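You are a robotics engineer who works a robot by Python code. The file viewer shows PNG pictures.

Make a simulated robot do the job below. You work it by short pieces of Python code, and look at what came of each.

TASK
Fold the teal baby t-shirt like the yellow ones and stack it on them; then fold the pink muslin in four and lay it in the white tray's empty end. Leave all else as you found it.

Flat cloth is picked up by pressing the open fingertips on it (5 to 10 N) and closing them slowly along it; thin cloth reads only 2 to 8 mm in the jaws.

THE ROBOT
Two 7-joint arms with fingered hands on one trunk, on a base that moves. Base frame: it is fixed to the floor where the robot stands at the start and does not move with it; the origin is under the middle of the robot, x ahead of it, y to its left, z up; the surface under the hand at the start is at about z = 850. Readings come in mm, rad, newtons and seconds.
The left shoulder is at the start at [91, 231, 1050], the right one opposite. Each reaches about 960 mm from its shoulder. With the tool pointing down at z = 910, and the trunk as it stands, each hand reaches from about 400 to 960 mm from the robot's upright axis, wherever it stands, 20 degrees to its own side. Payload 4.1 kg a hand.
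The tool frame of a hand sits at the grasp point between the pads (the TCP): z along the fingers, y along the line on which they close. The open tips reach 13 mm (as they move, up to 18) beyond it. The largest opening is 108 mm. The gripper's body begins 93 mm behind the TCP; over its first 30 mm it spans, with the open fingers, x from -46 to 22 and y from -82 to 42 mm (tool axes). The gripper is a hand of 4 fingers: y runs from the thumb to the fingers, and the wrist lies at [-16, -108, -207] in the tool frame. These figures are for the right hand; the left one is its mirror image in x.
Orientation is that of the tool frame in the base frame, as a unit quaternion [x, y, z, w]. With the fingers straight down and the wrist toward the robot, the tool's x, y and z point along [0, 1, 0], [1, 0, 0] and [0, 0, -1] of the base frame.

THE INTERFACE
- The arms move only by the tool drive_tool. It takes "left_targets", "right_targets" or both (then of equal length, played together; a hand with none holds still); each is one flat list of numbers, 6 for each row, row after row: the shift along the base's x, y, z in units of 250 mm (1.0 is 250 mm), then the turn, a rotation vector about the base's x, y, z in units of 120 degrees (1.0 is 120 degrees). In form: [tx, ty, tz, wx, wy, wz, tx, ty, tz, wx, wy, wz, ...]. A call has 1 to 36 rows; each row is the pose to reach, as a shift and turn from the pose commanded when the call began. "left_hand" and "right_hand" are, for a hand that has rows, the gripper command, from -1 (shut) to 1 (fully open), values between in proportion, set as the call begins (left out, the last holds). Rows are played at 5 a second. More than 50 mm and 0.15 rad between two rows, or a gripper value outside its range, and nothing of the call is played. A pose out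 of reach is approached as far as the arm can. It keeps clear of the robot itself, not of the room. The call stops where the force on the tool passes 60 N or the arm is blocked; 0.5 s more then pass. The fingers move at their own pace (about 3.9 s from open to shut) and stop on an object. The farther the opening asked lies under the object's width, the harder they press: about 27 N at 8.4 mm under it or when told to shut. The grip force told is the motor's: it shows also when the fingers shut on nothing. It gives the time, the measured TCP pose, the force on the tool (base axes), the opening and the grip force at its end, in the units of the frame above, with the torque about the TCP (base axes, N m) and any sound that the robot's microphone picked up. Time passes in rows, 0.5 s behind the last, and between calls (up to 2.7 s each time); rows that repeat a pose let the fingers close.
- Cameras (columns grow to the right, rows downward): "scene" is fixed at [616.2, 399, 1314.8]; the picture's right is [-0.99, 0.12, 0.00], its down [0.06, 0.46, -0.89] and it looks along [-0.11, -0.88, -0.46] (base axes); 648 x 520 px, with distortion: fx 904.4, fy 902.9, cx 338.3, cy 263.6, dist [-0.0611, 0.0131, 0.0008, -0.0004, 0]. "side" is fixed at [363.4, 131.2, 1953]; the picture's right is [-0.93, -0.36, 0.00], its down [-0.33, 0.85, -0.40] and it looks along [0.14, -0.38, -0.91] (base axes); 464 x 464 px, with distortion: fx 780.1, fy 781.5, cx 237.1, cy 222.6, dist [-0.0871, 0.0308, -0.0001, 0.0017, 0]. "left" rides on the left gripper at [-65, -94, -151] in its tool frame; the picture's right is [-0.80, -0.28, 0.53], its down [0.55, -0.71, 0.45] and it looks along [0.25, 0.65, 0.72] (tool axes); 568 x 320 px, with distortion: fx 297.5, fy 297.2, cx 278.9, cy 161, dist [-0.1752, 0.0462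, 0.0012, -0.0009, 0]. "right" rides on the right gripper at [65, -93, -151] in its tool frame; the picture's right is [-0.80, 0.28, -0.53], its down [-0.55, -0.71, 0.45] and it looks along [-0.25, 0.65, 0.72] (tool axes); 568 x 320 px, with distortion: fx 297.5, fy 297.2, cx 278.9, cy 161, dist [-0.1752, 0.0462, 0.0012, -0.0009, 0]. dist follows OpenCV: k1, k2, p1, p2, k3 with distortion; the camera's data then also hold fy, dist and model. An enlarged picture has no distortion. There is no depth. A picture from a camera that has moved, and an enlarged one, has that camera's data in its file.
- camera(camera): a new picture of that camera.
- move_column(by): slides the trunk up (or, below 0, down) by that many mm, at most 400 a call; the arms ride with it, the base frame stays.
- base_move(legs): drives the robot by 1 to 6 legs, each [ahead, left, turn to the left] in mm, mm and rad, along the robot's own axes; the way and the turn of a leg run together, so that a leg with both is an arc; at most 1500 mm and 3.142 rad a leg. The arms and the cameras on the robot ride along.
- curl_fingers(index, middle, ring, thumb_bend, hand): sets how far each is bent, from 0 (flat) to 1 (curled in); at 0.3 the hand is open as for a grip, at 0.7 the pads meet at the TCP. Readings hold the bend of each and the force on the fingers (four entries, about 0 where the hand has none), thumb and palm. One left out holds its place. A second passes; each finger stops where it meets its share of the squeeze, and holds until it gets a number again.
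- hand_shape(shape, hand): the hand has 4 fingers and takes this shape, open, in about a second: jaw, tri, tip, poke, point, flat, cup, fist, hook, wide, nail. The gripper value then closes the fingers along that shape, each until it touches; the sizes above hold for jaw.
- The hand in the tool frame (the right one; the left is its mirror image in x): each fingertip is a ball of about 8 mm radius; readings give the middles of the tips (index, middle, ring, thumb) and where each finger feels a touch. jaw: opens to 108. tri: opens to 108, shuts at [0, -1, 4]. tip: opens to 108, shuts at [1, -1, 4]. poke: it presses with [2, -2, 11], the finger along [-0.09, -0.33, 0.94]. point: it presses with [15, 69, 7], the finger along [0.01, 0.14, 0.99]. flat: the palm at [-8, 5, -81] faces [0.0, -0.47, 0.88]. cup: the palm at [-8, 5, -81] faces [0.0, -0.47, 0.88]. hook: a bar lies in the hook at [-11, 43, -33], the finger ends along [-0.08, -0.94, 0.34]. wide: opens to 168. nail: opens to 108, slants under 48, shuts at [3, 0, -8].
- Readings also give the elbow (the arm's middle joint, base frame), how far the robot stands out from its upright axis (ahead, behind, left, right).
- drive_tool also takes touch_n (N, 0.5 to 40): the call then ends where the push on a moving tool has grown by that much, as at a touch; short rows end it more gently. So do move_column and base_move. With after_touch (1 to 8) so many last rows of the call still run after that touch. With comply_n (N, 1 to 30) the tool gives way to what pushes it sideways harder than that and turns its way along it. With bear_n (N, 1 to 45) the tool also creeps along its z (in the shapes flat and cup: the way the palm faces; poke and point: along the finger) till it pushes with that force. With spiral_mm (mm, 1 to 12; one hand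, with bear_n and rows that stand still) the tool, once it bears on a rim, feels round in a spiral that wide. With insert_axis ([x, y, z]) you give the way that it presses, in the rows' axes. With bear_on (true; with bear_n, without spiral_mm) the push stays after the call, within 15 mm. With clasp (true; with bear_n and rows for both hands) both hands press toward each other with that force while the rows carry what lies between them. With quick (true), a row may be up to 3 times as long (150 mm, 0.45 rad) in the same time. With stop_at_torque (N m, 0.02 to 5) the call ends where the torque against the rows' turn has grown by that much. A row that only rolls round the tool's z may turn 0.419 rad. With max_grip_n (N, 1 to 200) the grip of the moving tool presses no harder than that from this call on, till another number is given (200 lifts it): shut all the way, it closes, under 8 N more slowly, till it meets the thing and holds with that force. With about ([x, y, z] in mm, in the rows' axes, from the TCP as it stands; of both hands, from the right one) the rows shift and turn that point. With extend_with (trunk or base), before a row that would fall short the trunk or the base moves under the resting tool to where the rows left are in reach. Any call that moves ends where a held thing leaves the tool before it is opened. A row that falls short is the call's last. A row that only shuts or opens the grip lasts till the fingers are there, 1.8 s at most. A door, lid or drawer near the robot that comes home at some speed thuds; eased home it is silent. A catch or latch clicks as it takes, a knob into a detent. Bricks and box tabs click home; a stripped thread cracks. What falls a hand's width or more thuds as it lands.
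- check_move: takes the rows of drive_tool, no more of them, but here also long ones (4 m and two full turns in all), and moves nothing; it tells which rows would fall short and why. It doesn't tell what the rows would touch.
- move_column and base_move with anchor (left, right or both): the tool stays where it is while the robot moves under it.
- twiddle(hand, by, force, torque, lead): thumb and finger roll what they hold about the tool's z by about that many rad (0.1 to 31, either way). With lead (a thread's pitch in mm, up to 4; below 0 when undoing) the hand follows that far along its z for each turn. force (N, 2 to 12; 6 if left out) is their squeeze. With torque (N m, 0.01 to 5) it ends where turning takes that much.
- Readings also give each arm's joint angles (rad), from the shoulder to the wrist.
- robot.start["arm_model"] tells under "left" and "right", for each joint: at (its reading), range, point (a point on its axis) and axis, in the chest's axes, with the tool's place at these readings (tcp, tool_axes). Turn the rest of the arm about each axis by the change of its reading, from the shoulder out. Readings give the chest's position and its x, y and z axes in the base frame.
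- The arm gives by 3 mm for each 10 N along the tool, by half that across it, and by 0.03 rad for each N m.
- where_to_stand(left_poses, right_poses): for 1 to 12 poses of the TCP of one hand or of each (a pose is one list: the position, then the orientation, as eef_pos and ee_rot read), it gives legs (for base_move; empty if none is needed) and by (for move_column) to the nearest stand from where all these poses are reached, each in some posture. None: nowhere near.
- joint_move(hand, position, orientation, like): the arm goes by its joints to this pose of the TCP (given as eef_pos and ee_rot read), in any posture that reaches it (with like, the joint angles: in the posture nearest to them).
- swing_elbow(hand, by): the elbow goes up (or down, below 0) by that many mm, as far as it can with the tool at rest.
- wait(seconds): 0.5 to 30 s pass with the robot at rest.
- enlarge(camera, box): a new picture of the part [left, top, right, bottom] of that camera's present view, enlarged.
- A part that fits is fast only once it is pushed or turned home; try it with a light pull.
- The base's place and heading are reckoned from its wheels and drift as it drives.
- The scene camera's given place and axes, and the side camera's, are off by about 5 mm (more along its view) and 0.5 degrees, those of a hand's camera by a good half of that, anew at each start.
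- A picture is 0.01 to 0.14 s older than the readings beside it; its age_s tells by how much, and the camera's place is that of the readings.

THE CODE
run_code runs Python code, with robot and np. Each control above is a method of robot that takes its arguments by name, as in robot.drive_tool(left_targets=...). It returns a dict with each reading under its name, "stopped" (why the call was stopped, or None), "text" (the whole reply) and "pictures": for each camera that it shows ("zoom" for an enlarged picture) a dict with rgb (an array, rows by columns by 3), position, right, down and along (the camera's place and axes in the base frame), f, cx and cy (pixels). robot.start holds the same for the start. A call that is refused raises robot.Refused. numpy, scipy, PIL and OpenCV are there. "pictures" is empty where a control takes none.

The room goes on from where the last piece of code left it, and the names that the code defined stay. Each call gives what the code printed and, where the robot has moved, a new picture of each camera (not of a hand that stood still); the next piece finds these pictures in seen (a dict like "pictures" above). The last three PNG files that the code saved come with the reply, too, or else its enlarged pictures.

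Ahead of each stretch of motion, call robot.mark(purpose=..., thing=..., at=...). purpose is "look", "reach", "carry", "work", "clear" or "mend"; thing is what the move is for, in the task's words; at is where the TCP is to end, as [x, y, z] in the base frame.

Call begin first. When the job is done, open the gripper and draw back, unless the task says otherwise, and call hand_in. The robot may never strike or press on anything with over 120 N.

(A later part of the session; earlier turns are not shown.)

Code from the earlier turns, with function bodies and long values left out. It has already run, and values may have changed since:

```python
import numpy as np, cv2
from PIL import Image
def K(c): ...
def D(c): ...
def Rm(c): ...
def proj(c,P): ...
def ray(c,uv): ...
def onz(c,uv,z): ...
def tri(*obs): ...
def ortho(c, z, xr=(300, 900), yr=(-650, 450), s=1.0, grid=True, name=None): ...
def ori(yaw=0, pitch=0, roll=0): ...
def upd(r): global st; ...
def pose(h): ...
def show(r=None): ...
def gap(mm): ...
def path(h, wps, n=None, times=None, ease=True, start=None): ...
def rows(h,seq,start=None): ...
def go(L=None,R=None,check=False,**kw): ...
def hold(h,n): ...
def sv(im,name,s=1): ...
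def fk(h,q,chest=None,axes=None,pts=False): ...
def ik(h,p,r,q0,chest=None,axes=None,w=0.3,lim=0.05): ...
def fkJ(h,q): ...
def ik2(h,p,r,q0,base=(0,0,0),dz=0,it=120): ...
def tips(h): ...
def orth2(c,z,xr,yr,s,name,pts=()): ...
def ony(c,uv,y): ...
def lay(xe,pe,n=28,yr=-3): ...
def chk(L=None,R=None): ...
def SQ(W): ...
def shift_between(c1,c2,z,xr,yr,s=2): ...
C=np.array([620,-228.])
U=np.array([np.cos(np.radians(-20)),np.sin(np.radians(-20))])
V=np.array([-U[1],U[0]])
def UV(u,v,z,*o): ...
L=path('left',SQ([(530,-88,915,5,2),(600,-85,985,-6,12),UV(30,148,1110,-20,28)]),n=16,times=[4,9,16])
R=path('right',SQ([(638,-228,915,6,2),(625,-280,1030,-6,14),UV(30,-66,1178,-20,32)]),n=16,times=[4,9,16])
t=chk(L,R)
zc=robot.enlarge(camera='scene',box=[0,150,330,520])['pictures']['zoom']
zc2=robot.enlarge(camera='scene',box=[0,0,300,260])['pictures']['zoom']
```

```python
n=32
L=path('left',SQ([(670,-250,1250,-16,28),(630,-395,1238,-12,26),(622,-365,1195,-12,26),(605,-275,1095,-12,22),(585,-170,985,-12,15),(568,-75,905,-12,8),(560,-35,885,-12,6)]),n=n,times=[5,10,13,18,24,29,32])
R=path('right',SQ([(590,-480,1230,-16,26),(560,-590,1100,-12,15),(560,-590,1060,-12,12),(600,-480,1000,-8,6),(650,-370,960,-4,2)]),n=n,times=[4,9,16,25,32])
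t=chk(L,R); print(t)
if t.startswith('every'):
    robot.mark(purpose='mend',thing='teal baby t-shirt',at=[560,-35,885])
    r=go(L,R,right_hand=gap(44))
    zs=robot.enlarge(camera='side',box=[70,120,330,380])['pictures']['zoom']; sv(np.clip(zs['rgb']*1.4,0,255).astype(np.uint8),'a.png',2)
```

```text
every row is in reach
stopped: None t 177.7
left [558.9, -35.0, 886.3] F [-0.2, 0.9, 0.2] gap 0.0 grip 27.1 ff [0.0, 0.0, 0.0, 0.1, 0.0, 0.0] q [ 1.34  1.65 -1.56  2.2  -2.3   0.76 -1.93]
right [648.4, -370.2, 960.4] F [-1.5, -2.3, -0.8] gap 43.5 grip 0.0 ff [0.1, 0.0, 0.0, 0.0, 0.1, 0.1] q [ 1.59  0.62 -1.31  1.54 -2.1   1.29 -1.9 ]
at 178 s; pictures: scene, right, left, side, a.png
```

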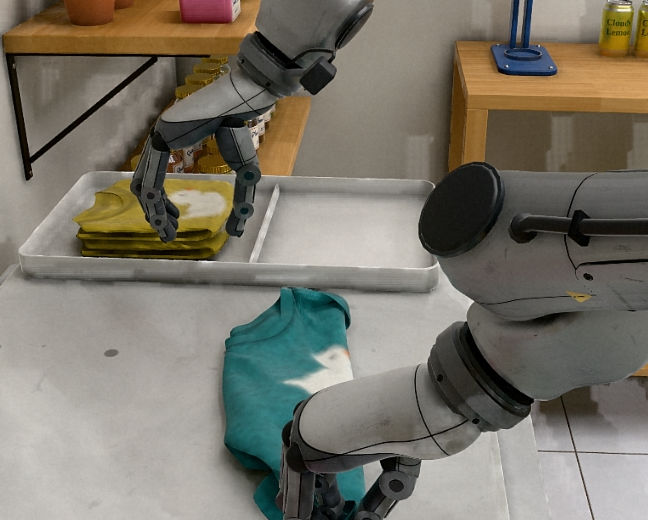

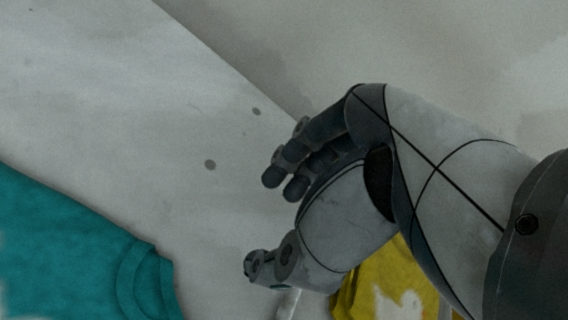

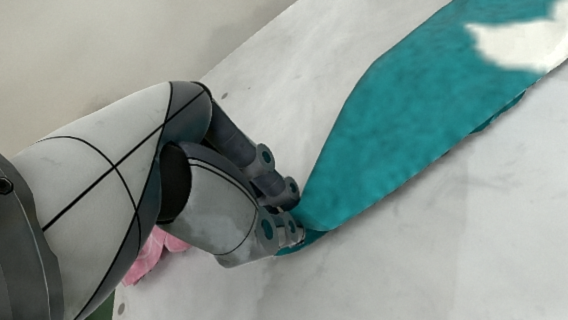

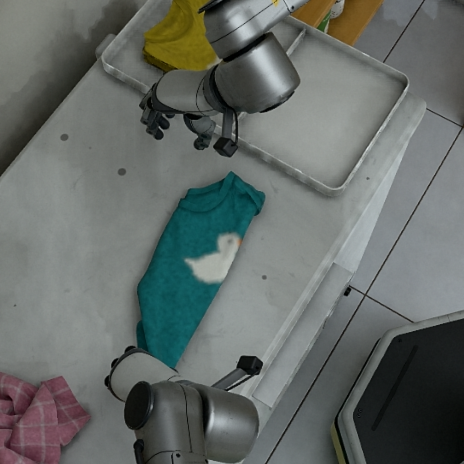

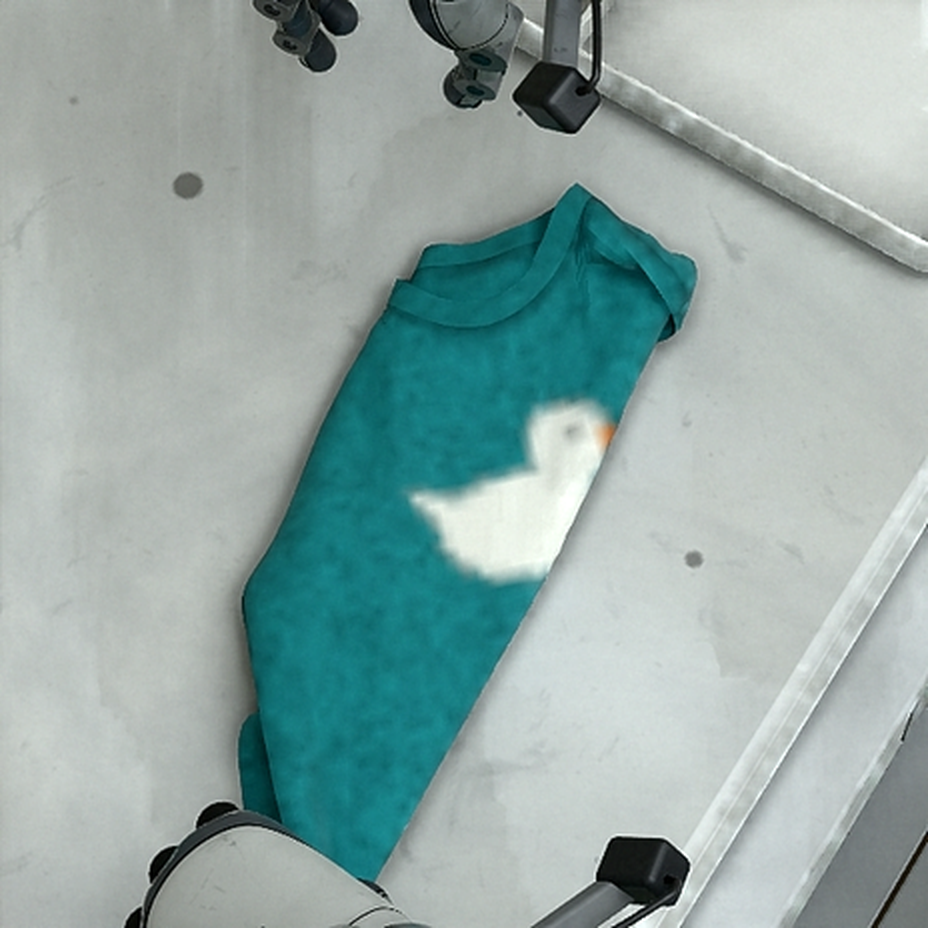

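```python
pts={'tail':(410,493),'beak':(612,437),'eye':(573,430),'neckL':(399,280),'neckR':(577,185),'neckfront':(485,325)}
W={k:onz(zs,(v[0]/2,v[1]/2),868)[0][:2] for k,v in pts.items()}
for k in W: print(k,np.round(W[k]))
# material frame from tail (r=-50,c=-139) and eye (r=29,c=-122)
a,b=W['tail'],W['eye']; ang=np.arctan2(*(b-a)[::-1])-np.arctan2(17,79)*1
print('dist',np.linalg.norm(b-a),'r heading',np.degrees(ang))
er=np.array([np.cos(ang),np.sin(ang)]); ec=np.array([-er[1],er[0]])
mat=lambda p: np.round(np.array([-50,-139])+[(p-a)@er,(p-a)@ec])
for k in W: print(k,mat(W[k]))
for e in[(380,325),(355,360),(335,395),(315,440),(290,510),(246,595),(262,715)]:
    p=onz(zs,(e[0]/2,e[1]/2),862)[0][:2]; print(np.round(p),mat(p))
ortho(zs,864,(460,700),(-420,-60),2.6,name='a.png')
z=robot.enlarge(camera='scene',box=[190,270,390,490])['pictures']['zoom']; sv(np.clip(z['rgb']*1.4,0,255).astype(np.uint8),'b.png',1.5)
```

```text
tail [ 587. -233.]
beak [ 517. -288.]
eye [ 534. -285.]
neckL [ 630. -324.]
neckR [ 574. -395.]
neckfront [ 587. -317.]
dist 74.20658729397829 r heading -148.4786304601581
tail [ -50. -139.]
beak [  38. -130.]
eye [  23. -123.]
neckL [-39. -40.]
neckR [45. -8.]
neckfront [ -6. -68.]
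[ 631. -303.] [-51. -57.]
[ 634. -284.] [-64. -71.]
[ 636. -266.] [-75. -86.]
[ 636. -243.] [ -86. -105.]
[ 633. -210.] [-101. -135.]
[ 635. -169.] [-124. -169.]
[ 608. -124.] [-125. -222.]
at 178 s; pictures: a.png, b.png
```

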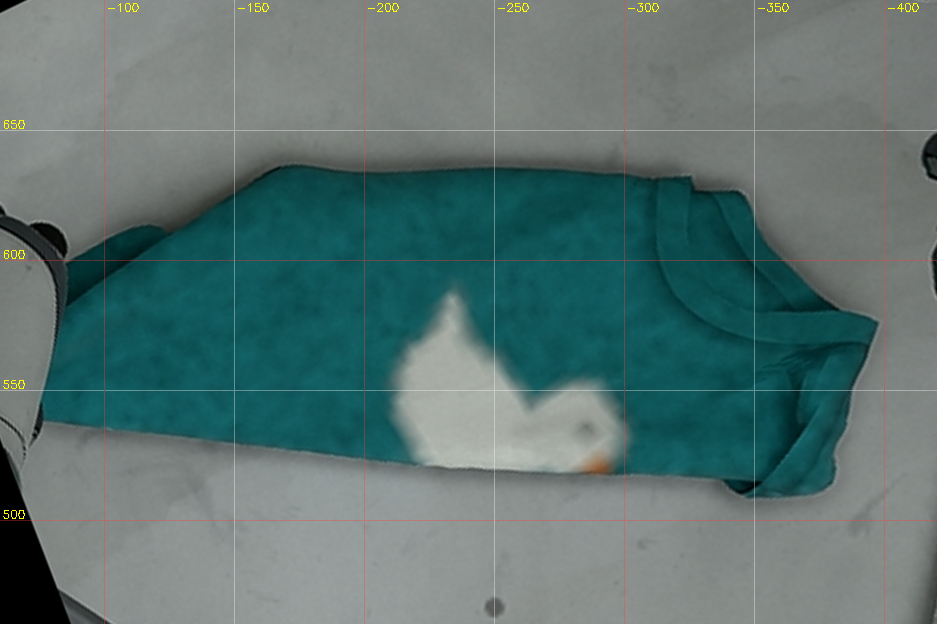

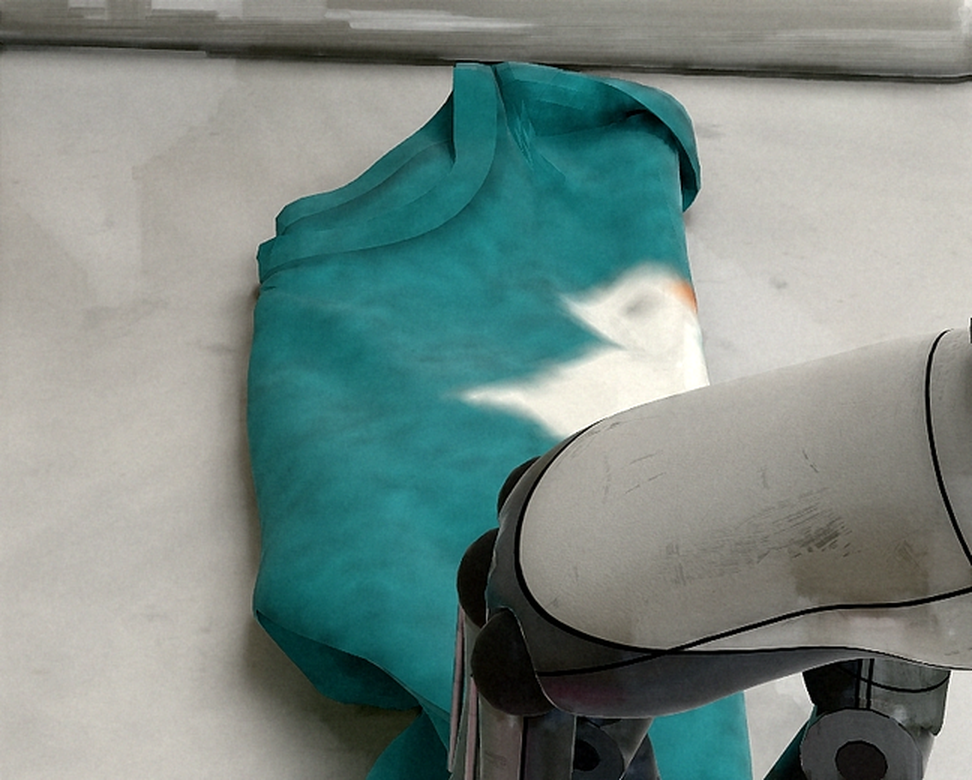

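```python
robot.mark(purpose='mend',thing='teal baby t-shirt',at=[617,-305,864])
R=path('right',SQ([(631,-315,915,0,-4),(627,-305,892,0,-7),(627,-305,874,0,-7)]),n=8)
r=go(None,R,right_hand=gap(38))
r=go(None,hold('right',4),bear_n=6)
print(np.round(tips('right'),1))
pr,rr=pose('right')
u=[.2,.4,.6,.8,1,1,1,1,1]
r=go(None,[(pr+np.array([-14,0,-1.5])*k,ori(0,-7-3*k)) for k in u],bear_n=6,right_hand=-1)
print(np.round(tips('right'),1))
robot.enlarge(camera='right',box=[140,130,380,320])
robot.enlarge(camera='scene',box=[170,250,390,450])
```

```text
stopped: None t 180.6
left [559.0, -35.1, 886.4] F [-0.3, 0.6, -0.3] gap 0.0 grip 27.2 ff [0.0, 0.1, 0.0, 0.0, 0.1, 0.1] q [ 1.34  1.65 -1.56  2.2  -2.3   0.76 -1.93]
right [627.5, -304.6, 873.8] F [-0.9, -0.3, -0.5] gap 39.0 grip 0.0 ff [0.0, 0.1, 0.0, 0.0, 0.0, 0.0] q [ 1.52  0.42 -1.36  1.38 -2.06  1.25 -1.96]
stopped: None t 182.1
left [558.8, -35.1, 886.5] F [-0.4, 0.6, -0.6] gap 0.0 grip 27.4 ff [0.1, 0.1, 0.0, 0.1, 0.1, 0.0] q [ 1.34  1.65 -1.56  2.2  -2.3   0.76 -1.93]
right [626.3, -305.5, 864.7] F [0.0, -0.7, 3.2] gap 39.0 grip 0.0 ff [2.3, 0.1, 0.1, 0.0, 0.0, 0.0] q [ 1.51  0.42 -1.37  1.38 -2.07  1.24 -1.95]
[[ 651.8 -297.3  857.9]
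 [ 653.5 -315.5  857.6]
 [ 653.2 -333.6  862. ]
 [ 598.7 -307.9  864.5]]
stopped: None t 184.6
left [558.5, -35.2, 886.6] F [-0.2, 0.7, -0.5] gap 0.0 grip 26.7 ff [0.1, 0.1, 0.1, 0.0, 0.1, 0.1] q [ 1.34  1.65 -1.56  2.2  -2.3   0.76 -1.93]
right [612.0, -305.1, 864.0] F [-0.1, -3.0, 6.2] gap 0.0 grip 26.9 ff [0.0, 6.5, 0.0, 0.0, 0.0, 0.1] q [ 1.5   0.43 -1.36  1.38 -2.02  1.26 -1.97]
[[ 615.7 -295.3  858.6]
 [ 615.1 -311.7  857.4]
 [ 612.  -333.4  863.4]
 [ 603.4 -304.2  861.4]]
at 185 s; pictures: scene, right, side, 230_zoom.png, 231_zoom.png
```

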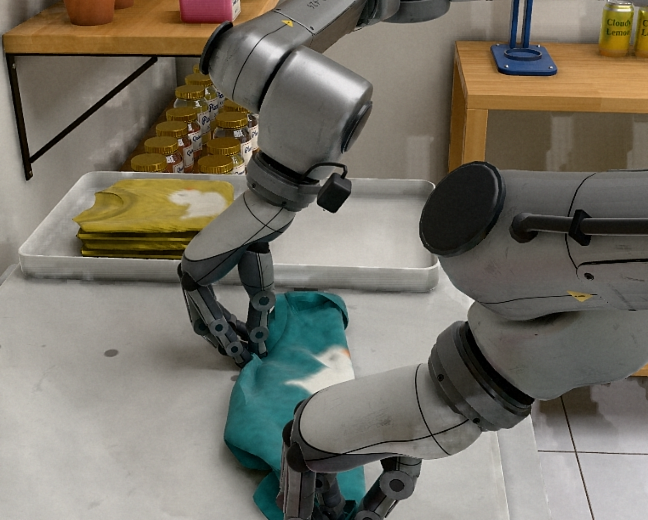

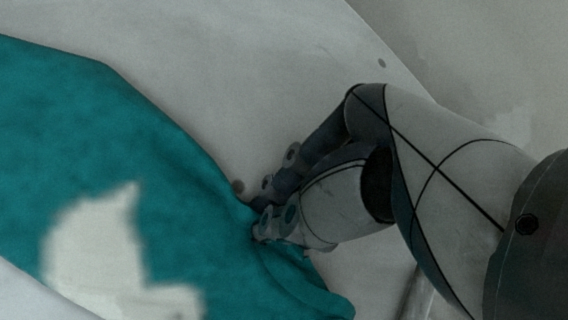

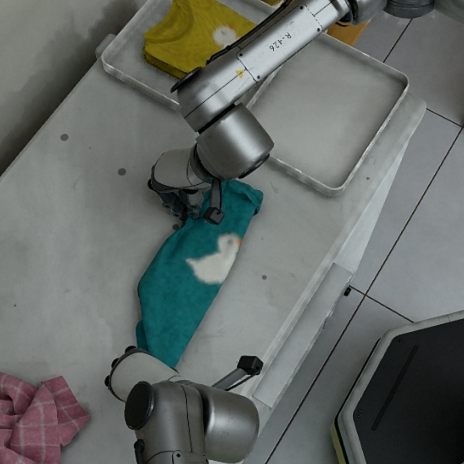

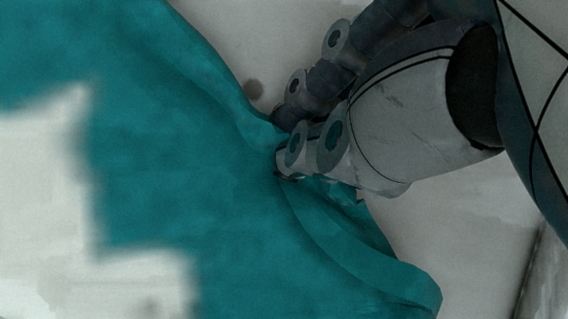

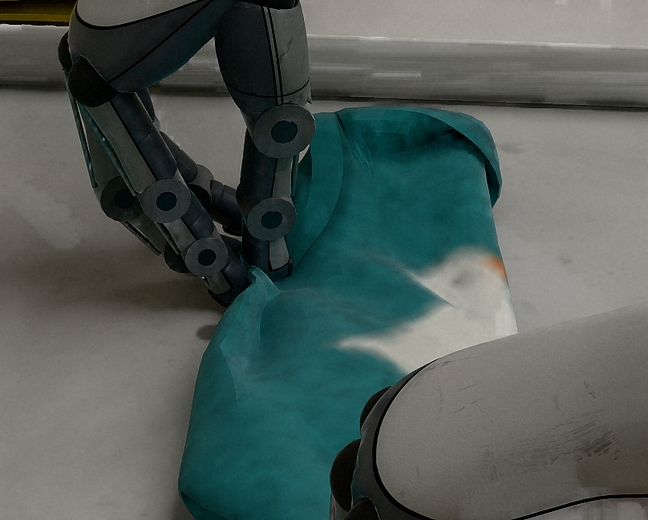

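```python
L=path('left',SQ([(562,-38,940,-10,5),(560,-52,1060,-10,4),(495,-62,1148,-10,3)]),n=16)
R=path('right',SQ([(600,-306,935,-2,-6),(545,-322,1060,-8,0),(448,-329,1148,-10,3)]),n=16)
print([round(np.linalg.norm(a[0]-b[0])) for a,b in zip(L,R)])
t=chk(L,R); print(t)
if t.startswith('every'):
    robot.mark(purpose='mend',thing='teal baby t-shirt',at=[448,-329,1148])
    r=go(L,R)
```

```text
[275, 274, 272, 271, 269, 269, 269, 269, 270, 271, 271, 271, 271, 271, 271, 271]
every row is in reach
stopped: None t 191.6
left [495.2, -61.6, 1147.9] F [0.4, -0.2, -0.6] gap 0.0 grip 26.5 ff [0.1, 0.0, 0.0, 0.0, 0.0, 0.0] q [ 1.81  1.8  -1.3   2.19 -1.53  1.27 -2.3 ]
right [447.4, -328.6, 1145.7] F [-1.6, -1.0, -1.6] gap 0.0 grip 27.1 ff [0.0, 0.1, 0.1, 0.1, 0.0, 0.0] q [ 1.99  0.7  -1.17  1.95 -1.72  1.7  -1.46]
at 192 s; pictures: scene, right, left, side
```

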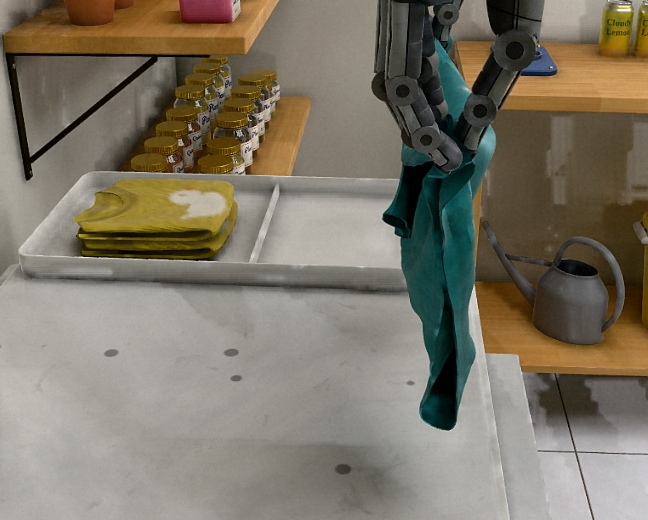

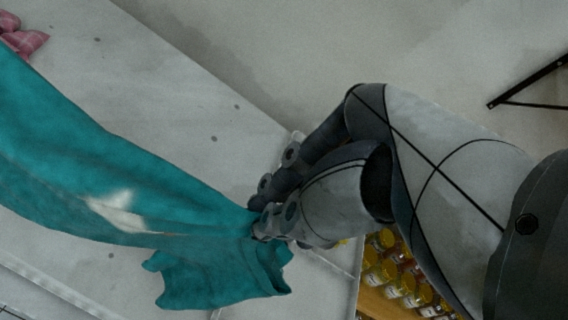

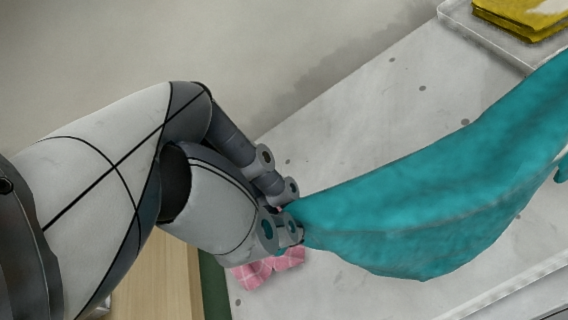

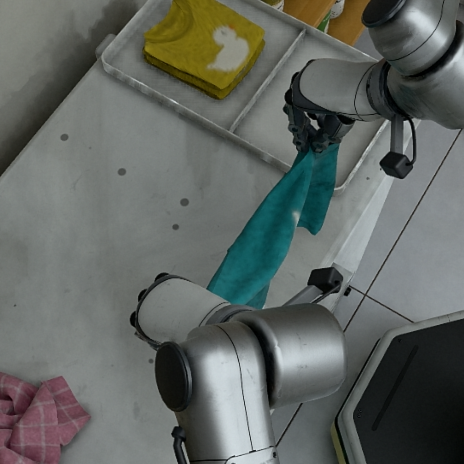

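```python
u10=np.array([np.cos(np.radians(-10)),np.sin(np.radians(-10))])
def laypath(p0,W,yaw,n,T=None):
    return [(np.array([p0[0]+s*u10[0],p0[1]+s*u10[1],z]),ori(yaw,p)) for s,z,p in W]
W=[(-8,1120,3),(30,1104,3),(85,1070,3),(150,1012,3),(215,950,3),(265,900,3),(295,879,3)]
T=[3,6,9,13,17,21,24]
L=path('left',laypath((495,-60),W,-10,0),n=26,times=T); R=path('right',laypath((448,-327),W,-10,0),n=26,times=T)
t=chk(L,R); print(t)
if t.startswith('every'):
    robot.mark(purpose='mend',thing='teal baby t-shirt',at=list(R[-1][0]))
    r=go(L,R)
    zs=robot.enlarge(camera='side',box=[40,130,300,390])['pictures']['zoom']; ortho(zs,856,(440,840),(-460,-20),2.2,name='a.png')
```

```text
every row is in reach
stopped: None t 199.5
left [786.0, -111.5, 879.2] F [-0.8, 1.0, -1.6] gap 0.0 grip 26.3 ff [0.0, 0.0, 0.0, 0.0, 0.0, 0.1] q [ 1.39  1.12 -1.53  1.33 -1.85  0.72 -2.42]
right [739.3, -378.7, 879.0] F [-3.7, 0.4, -0.3] gap 0.0 grip 26.9 ff [0.0, 0.0, 0.0, 0.1, 0.0, 0.1] q [ 1.55  0.44 -1.44  1.13 -2.14  1.1  -1.94]
at 200 s; pictures: scene, right, left, side, a.png
```

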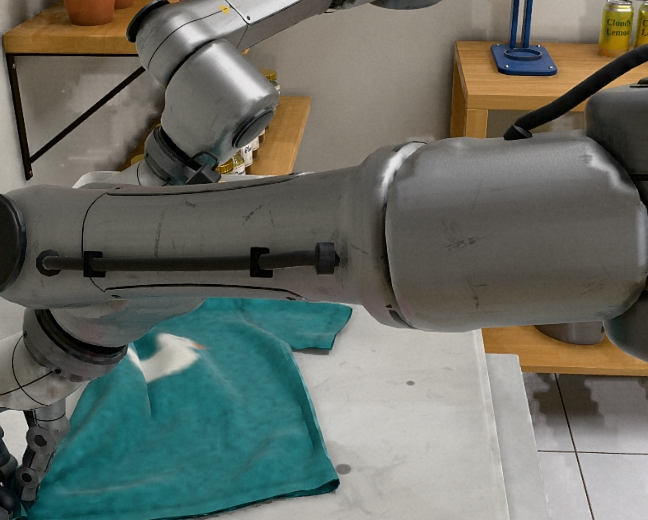

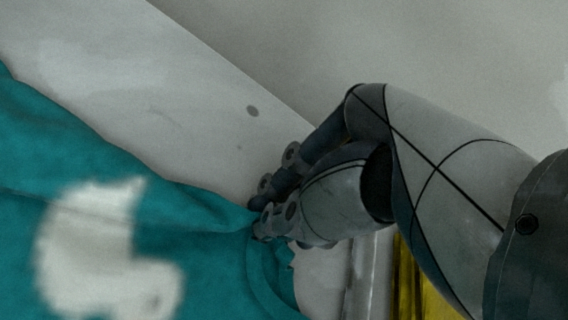

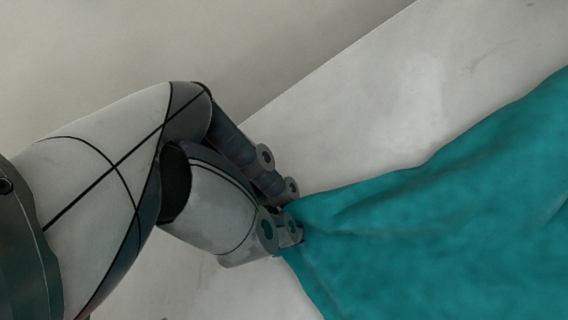

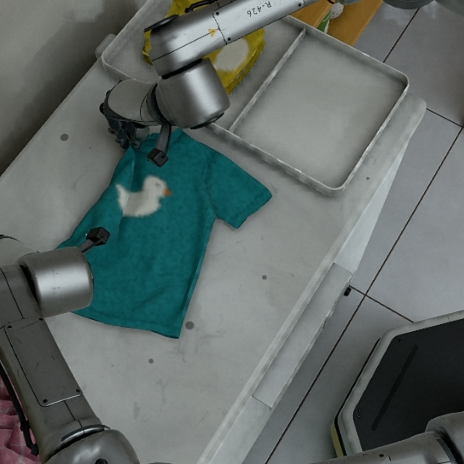

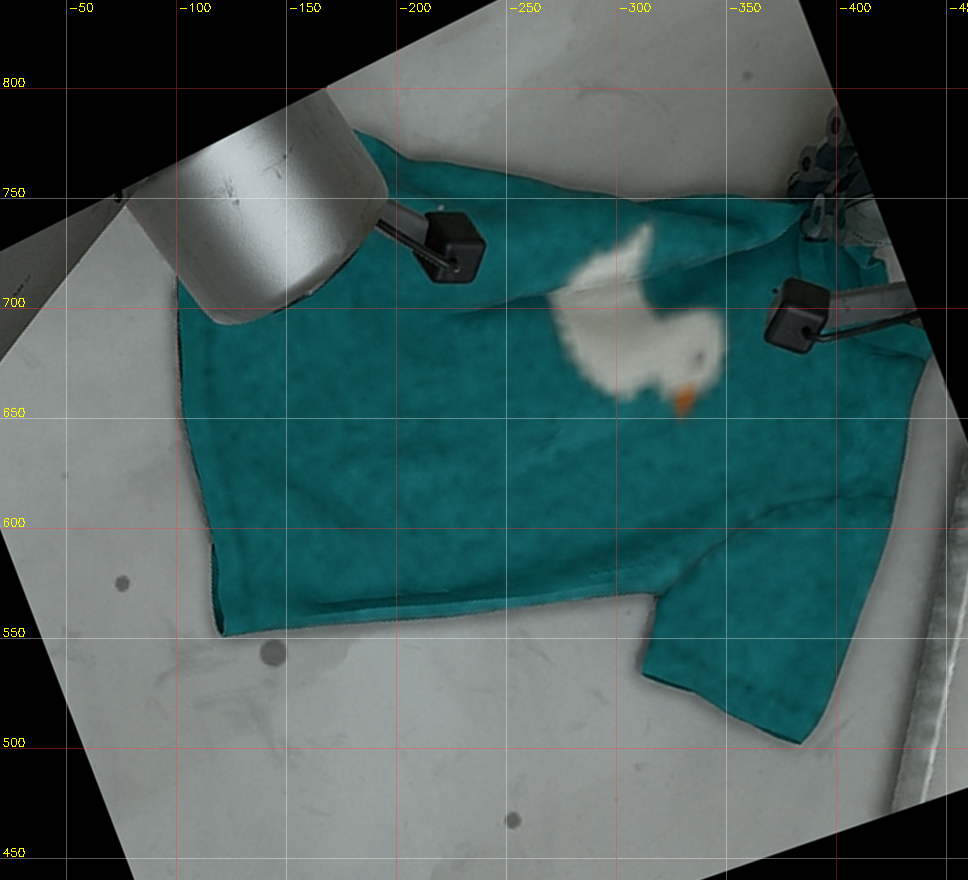

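```python
pl,rl=pose('left'); pr,rr=pose('right')
T=[4,7,12,16]
L=path('left',SQ([(pl[0]+3,pl[1],881,-10,3),(pl[0]-5,pl[1],915,-9,3),(660,-132,925,2,1),(601,-138,892,8,0)]),n=16,times=T,ease=False)
R=path('right',SQ([(pr[0]+3,pr[1],881,-10,3),(pr[0]-2,pr[1],915,-9,3),(675,-393,920,2,1),(643,-397,892,8,0)]),n=16,times=T,ease=False)
t=chk(L,R); print(t)
if t.startswith('every'):
    robot.mark(purpose='reach',thing='teal baby t-shirt',at=[643,-397,892])
    r=go(L,R,left_hand=gap(44),right_hand=gap(44))
    P=np.r_[tips('left'),tips('right')]; print(np.round(P))
    a=orth2(seen['left'],855,(500,800),(-330,-80),2.2,None,P); b=orth2(seen['right'],855,(500,800),(-460,-210),2.2,None,P)
    Image.fromarray(np.hstack([a,b])).save('a.png')
    zs=robot.enlarge(camera='side',box=[40,130,300,390])['pictures']['zoom']; orth2(zs,856,(440,840),(-460,-20),2.2,'b.png',P)
```

```text
every row is in reach
stopped: None t 203.7
left [600.2, -138.3, 891.8] F [1.0, 1.0, 0.9] gap 45.3 grip 0.1 ff [0.0, 0.0, 0.0, 0.1, 0.0, 0.0] q [ 1.49  1.24 -1.55  2.04 -2.18  1.24 -1.54]
right [642.6, -397.1, 892.1] F [-0.5, 2.6, -1.3] gap 42.0 grip 0.0 ff [0.0, 0.0, 0.1, 0.0, 0.0, 0.1] q [ 1.52  0.68 -1.43  1.55 -2.06  1.03 -2.09]
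[[ 631. -143.  887.]
 [ 628. -124.  889.]
 [ 626. -108.  891.]
 [ 570. -141.  889.]
 [ 671. -383.  887.]
 [ 673. -402.  888.]
 [ 677. -421.  892.]
 [ 613. -404.  889.]]
at 204 s; pictures: scene, right, left, side, a.png, b.png
```

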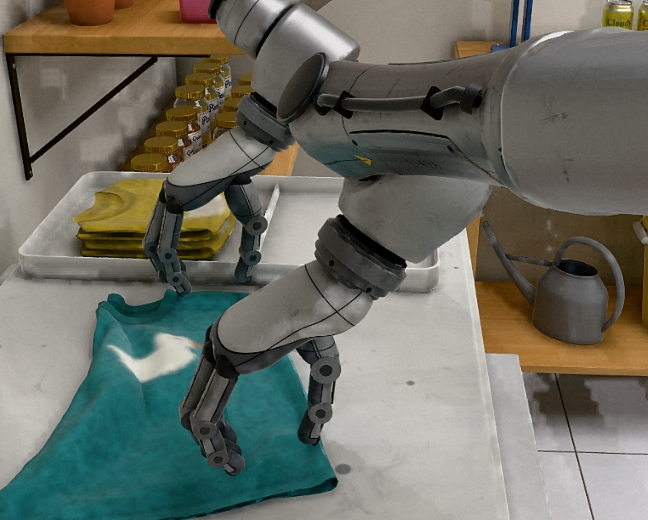

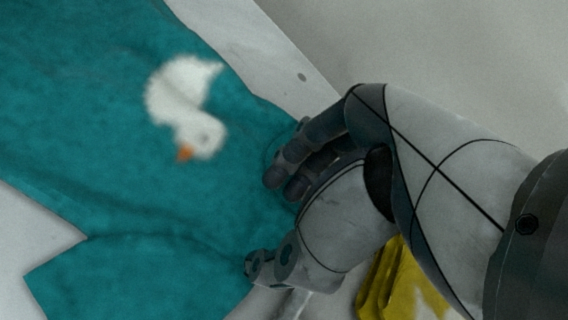

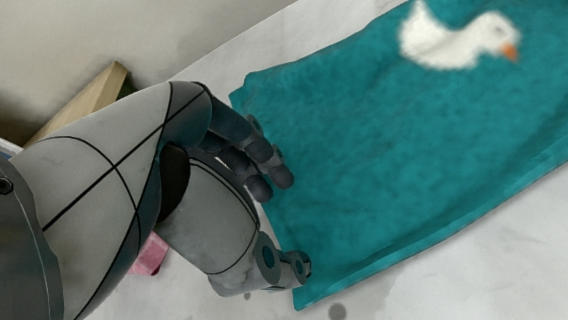

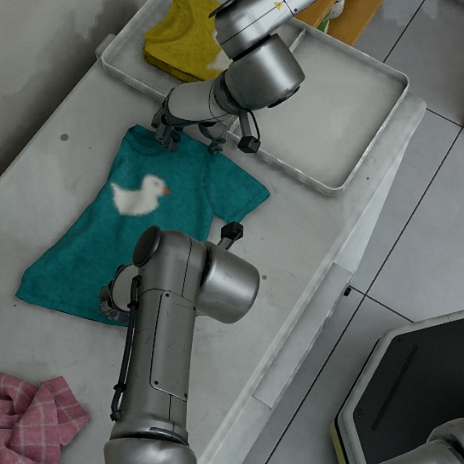

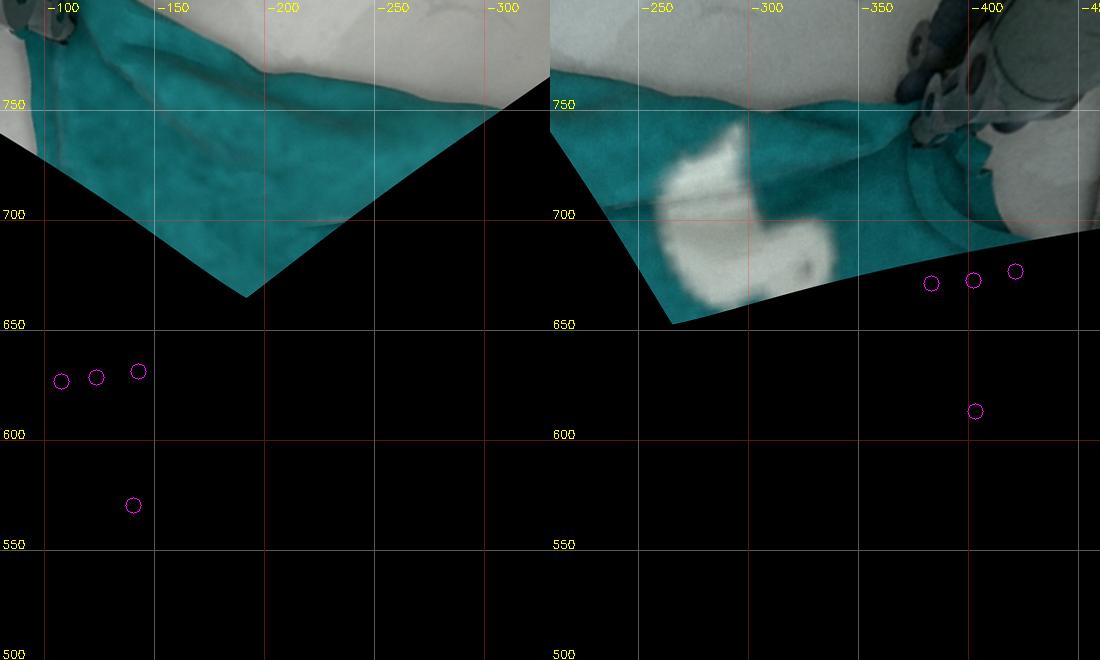

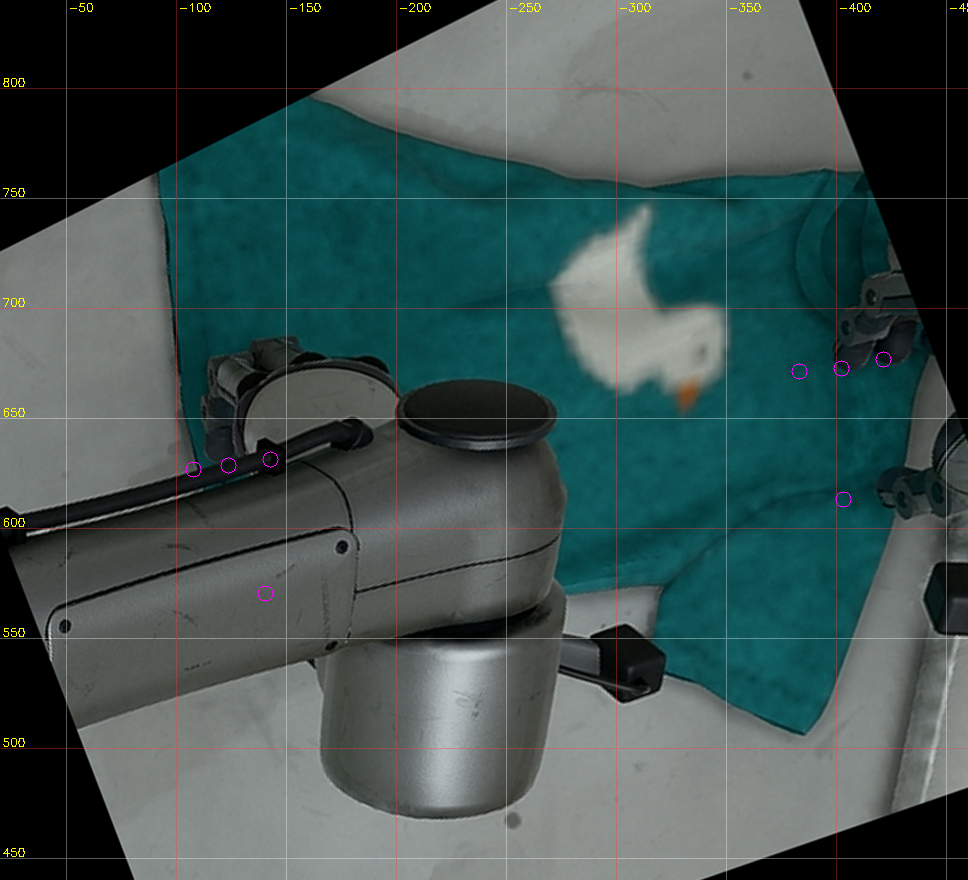

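```python
a=orth2(seen['left'],855,(500,800),(-330,-80),2.2,None,P); b=orth2(seen['right'],855,(500,800),(-460,-210),2.2,None,P)
Image.fromarray(np.hstack([a,b])).save('a.png')
z=robot.enlarge(camera='left',box=[250,170,520,320])['pictures']['zoom']; sv(np.clip(z['rgb']*1.3,0,255).astype(np.uint8),'b.png',1.7)
```

```text
at 204 s; pictures: a.png, b.png
```

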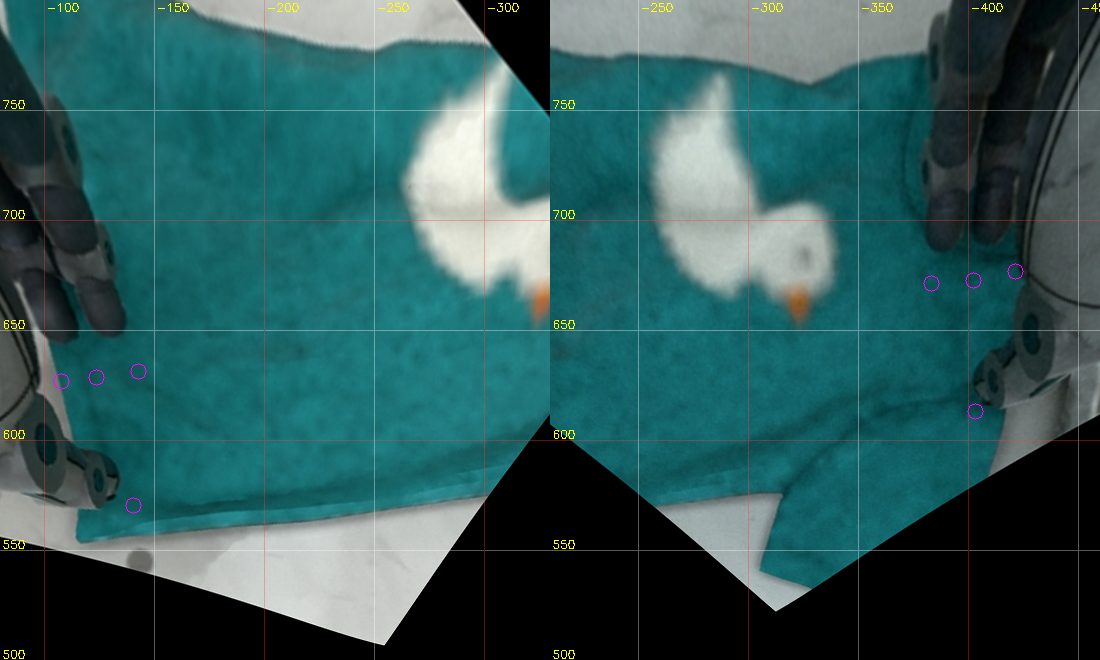

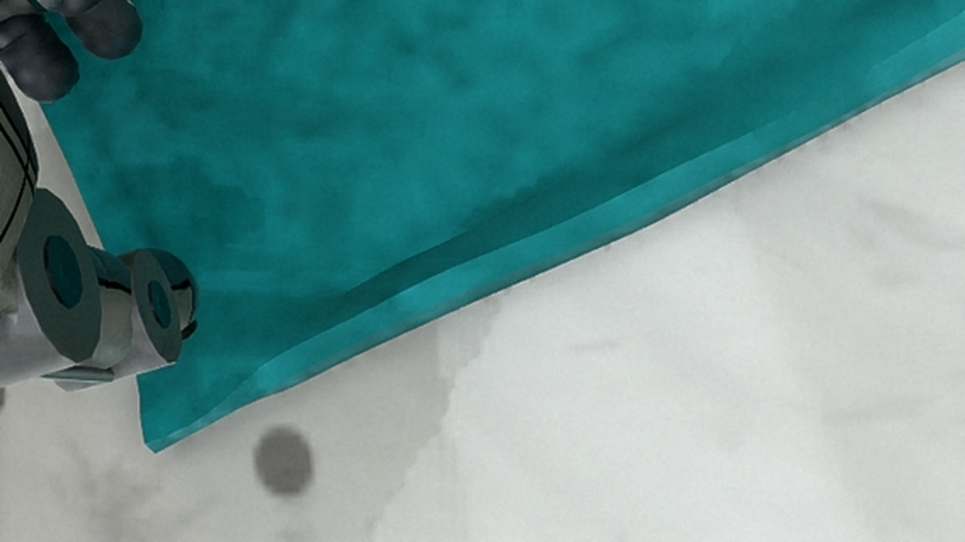

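```python
robot.mark(purpose='reach',thing='teal baby t-shirt',at=[646,-392,864])
L=SQ([(604,-137,884,8,1)]+[(606,-136,877,8,1)]*7); R=SQ([(645,-394,884,8,1)]+[(646,-392,877,8,1)]*7)
r=go(L,R,bear_n=7)
robot.mark(purpose='work',thing='teal baby t-shirt',at=[646,-392,864])
r=go(hold('left',9),hold('right',9),bear_n=7,left_hand=-1,right_hand=-1)
robot.enlarge(camera='left',box=[230,130,480,320]); robot.enlarge(camera='right',box=[90,130,340,320])
```

```text
stopped: None t 205.7
left [606.2, -136.3, 864.2] F [-0.4, 0.0, 0.6] gap 45.3 grip 0.1 ff [0.0, 0.0, 0.0, 0.0, 0.0, 0.0] q [ 1.44  1.21 -1.56  2.01 -2.24  1.21 -1.51]
right [646.2, -391.8, 863.2] F [-1.8, 0.6, 6.5] gap 43.8 grip 0.0 ff [0.0, 0.0, 0.0, 0.1, 0.1, 0.1] q [ 1.48  0.65 -1.45  1.53 -2.13  1.   -2.06]
stopped: None t 210.4
left [606.2, -135.8, 864.5] F [-1.8, 0.4, 7.2] gap 0.0 grip 27.1 ff [0.0, 0.1, 0.0, 0.1, 0.0, 0.0] q [ 1.44  1.21 -1.56  2.01 -2.24  1.21 -1.51]
right [645.6, -391.2, 863.4] F [-0.9, 2.5, 6.9] gap 0.0 grip 26.3 ff [0.0, 0.0, 0.1, 0.0, 0.0, 0.0] q [ 1.48  0.65 -1.45  1.53 -2.14  0.99 -2.05]
at 211 s; pictures: scene, right, left, side, 247_zoom.png, 248_zoom.png
```

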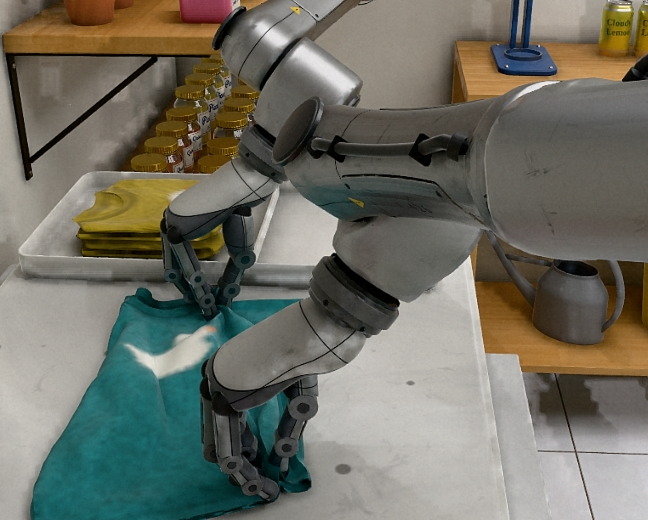

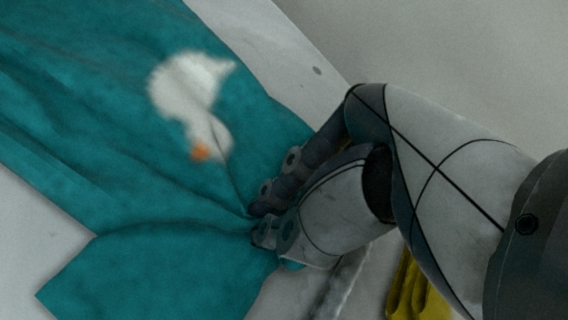

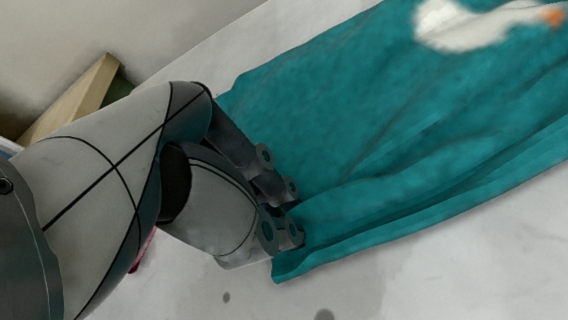

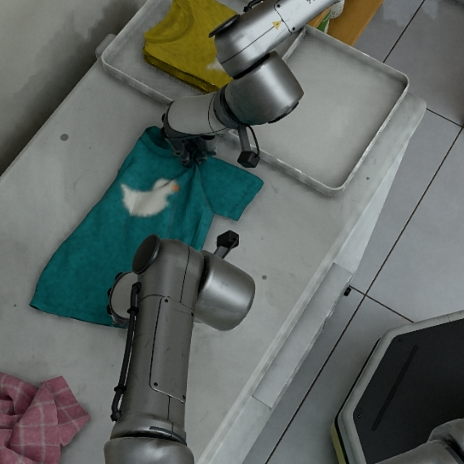

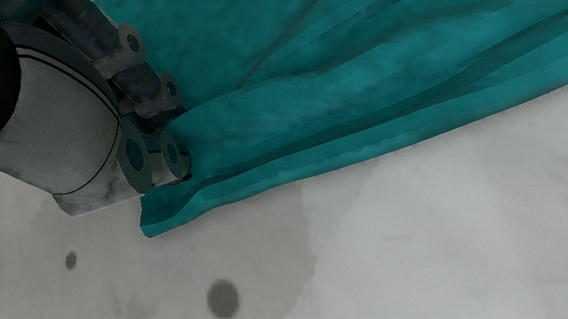

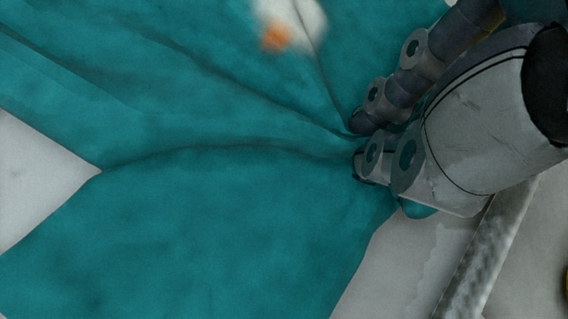

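```python
L=path('left',SQ([(606,-134,930,7,1),(598,-122,1030,3,1),(550,-90,1125,-6,1),(474,-62,1150,-12,1)]),n=20)
R=path('right',SQ([(643,-392,930,7,1),(615,-385,1030,3,1),(520,-353,1125,-6,1),(419,-322,1150,-12,1)]),n=20)
# same timing for both hands
T=[4,9,15,20]
L=path('left',SQ([(606,-134,930,7,1),(598,-122,1030,3,1),(550,-90,1125,-6,1),(474,-62,1150,-12,1)]),n=20,times=T)
R=path('right',SQ([(643,-392,930,7,1),(615,-385,1030,3,1),(520,-353,1125,-6,1),(419,-322,1150,-12,1)]),n=20,times=T)
print([round(np.linalg.norm(a[0]-b[0])) for a,b in zip(L,R)])
t=chk(L,R); print(t)
if t.startswith('every'):
    robot.mark(purpose='work',thing='teal baby t-shirt',at=[419,-322,1150])
    r=go(L,R)
```

```text
[259, 259, 260, 260, 261, 261, 262, 263, 263, 264, 264, 264, 264, 265, 265, 266, 266, 266, 266, 266]
every row is in reach
stopped: None t 215.2
left [473.9, -61.9, 1147.3] F [-0.8, -1.2, 0.2] gap 0.0 grip 27.0 ff [0.1, 0.1, 0.0, 0.0, 0.0, 0.0] q [ 1.79  1.83 -1.25  2.22 -1.48  1.29 -2.33]
right [419.8, -322.4, 1146.2] F [-0.4, 1.2, -0.1] gap 0.0 grip 27.3 ff [0.0, 0.0, 0.0, 0.0, 0.0, 0.0] q [ 2.05  0.69 -1.21  1.98 -1.63  1.7  -1.37]
at 215 s; pictures: scene, right, left, side
```

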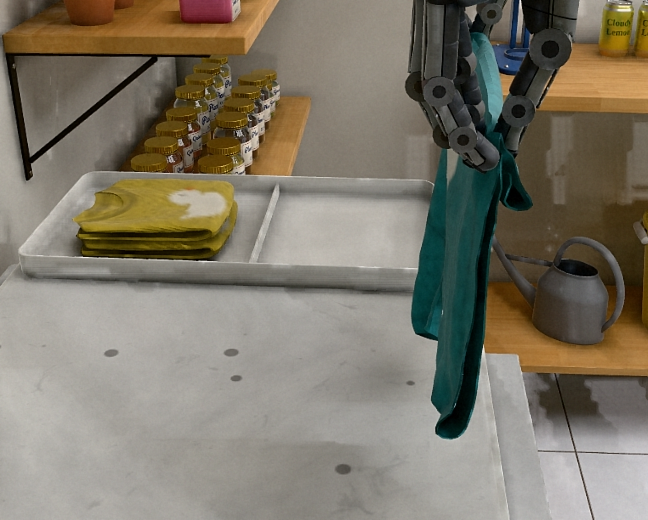

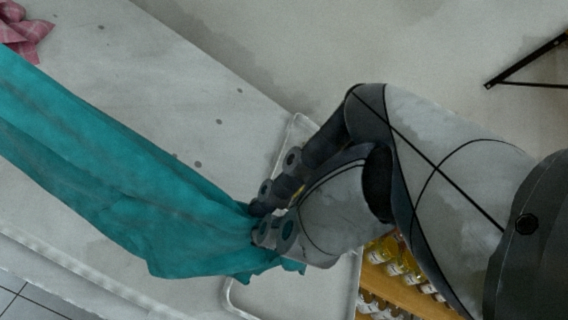

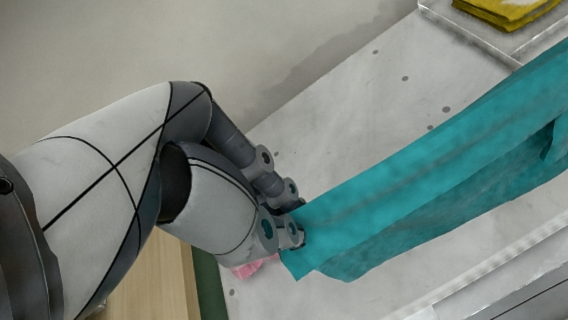

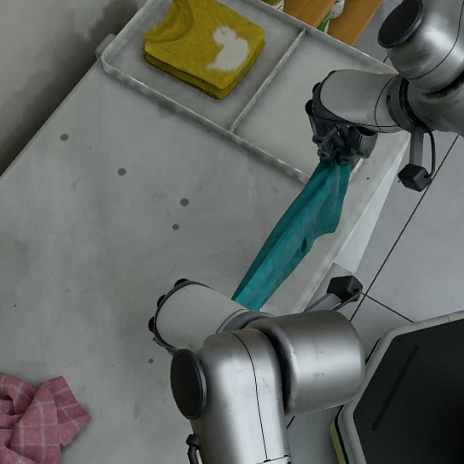

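```python
for y in(-250,-280,-310): print(np.round(ony(seen['scene'],[(413,325),(436,340)],y)))
print(np.round(ony(seen['scene'],[(452,438)],-42)))
robot.enlarge(camera='scene',box=[340,120,580,460])
```

```text
[[ 470. -250.  911.]
 [ 449. -250.  894.]]
[[ 463. -280.  892.]
 [ 442. -280.  874.]]
[[ 457. -310.  873.]
 [ 434. -310.  855.]]
[[489. -42. 955.]]
at 216 s; pictures: 253_zoom.png
```

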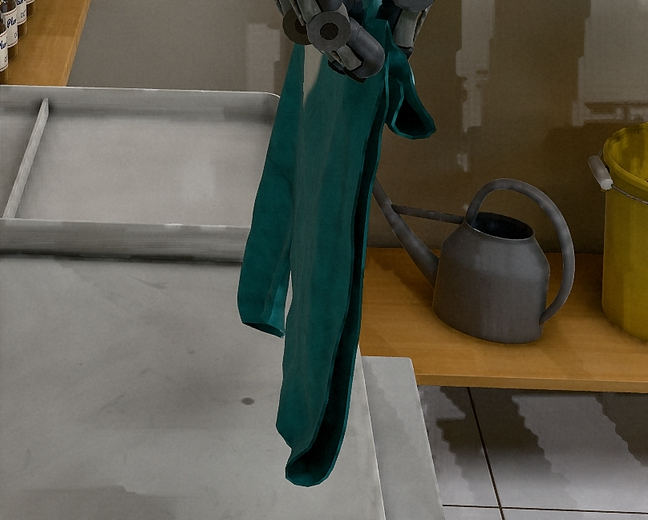

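```python
u12=np.array([np.cos(np.radians(-12)),np.sin(np.radians(-12))])
def lp(p0,W,yaw): return [(np.array([p0[0]+s*u12[0],p0[1]+s*u12[1],z]),ori(yaw,p)) for s,z,p in W]
W=[(-6,1127,1),(32,1115,1),(86,1084,1),(140,1055,1),(190,1030,0),(236,984,-2),(280,924,-6),(303,892,-9),(320,877,-10)]
T=[3,6,9,12,15,18,22,25,27]
L=path('left',lp((474,-60),W,-12),n=29,times=T); R=path('right',lp((419,-320),W,-12),n=29,times=T)
t=chk(L,R); print(t)
if t.startswith('every'):
    robot.mark(purpose='work',thing='teal baby t-shirt',at=list(R[-1][0]))
    r=go(L,R)
    zs=robot.enlarge(camera='side',box=[40,130,300,390])['pictures']['zoom']; ortho(zs,856,(440,840),(-460,-20),2.2,name='a.png')
```

```text
every row is in reach
stopped: None t 222.8
left [787.6, -126.6, 876.9] F [0.0, -1.0, 0.1] gap 0.0 grip 26.9 ff [0.0, 0.0, 0.1, 0.1, 0.0, 0.0] q [ 1.39  1.   -1.48  1.1  -1.57  0.92 -2.75]
right [731.7, -386.0, 876.6] F [-2.0, 0.7, -0.6] gap 0.0 grip 26.2 ff [0.1, 0.0, 0.0, 0.0, 0.1, 0.0] q [ 1.54  0.4  -1.42  0.93 -1.87  1.16 -2.18]
at 223 s; pictures: scene, right, left, side, a.png
```

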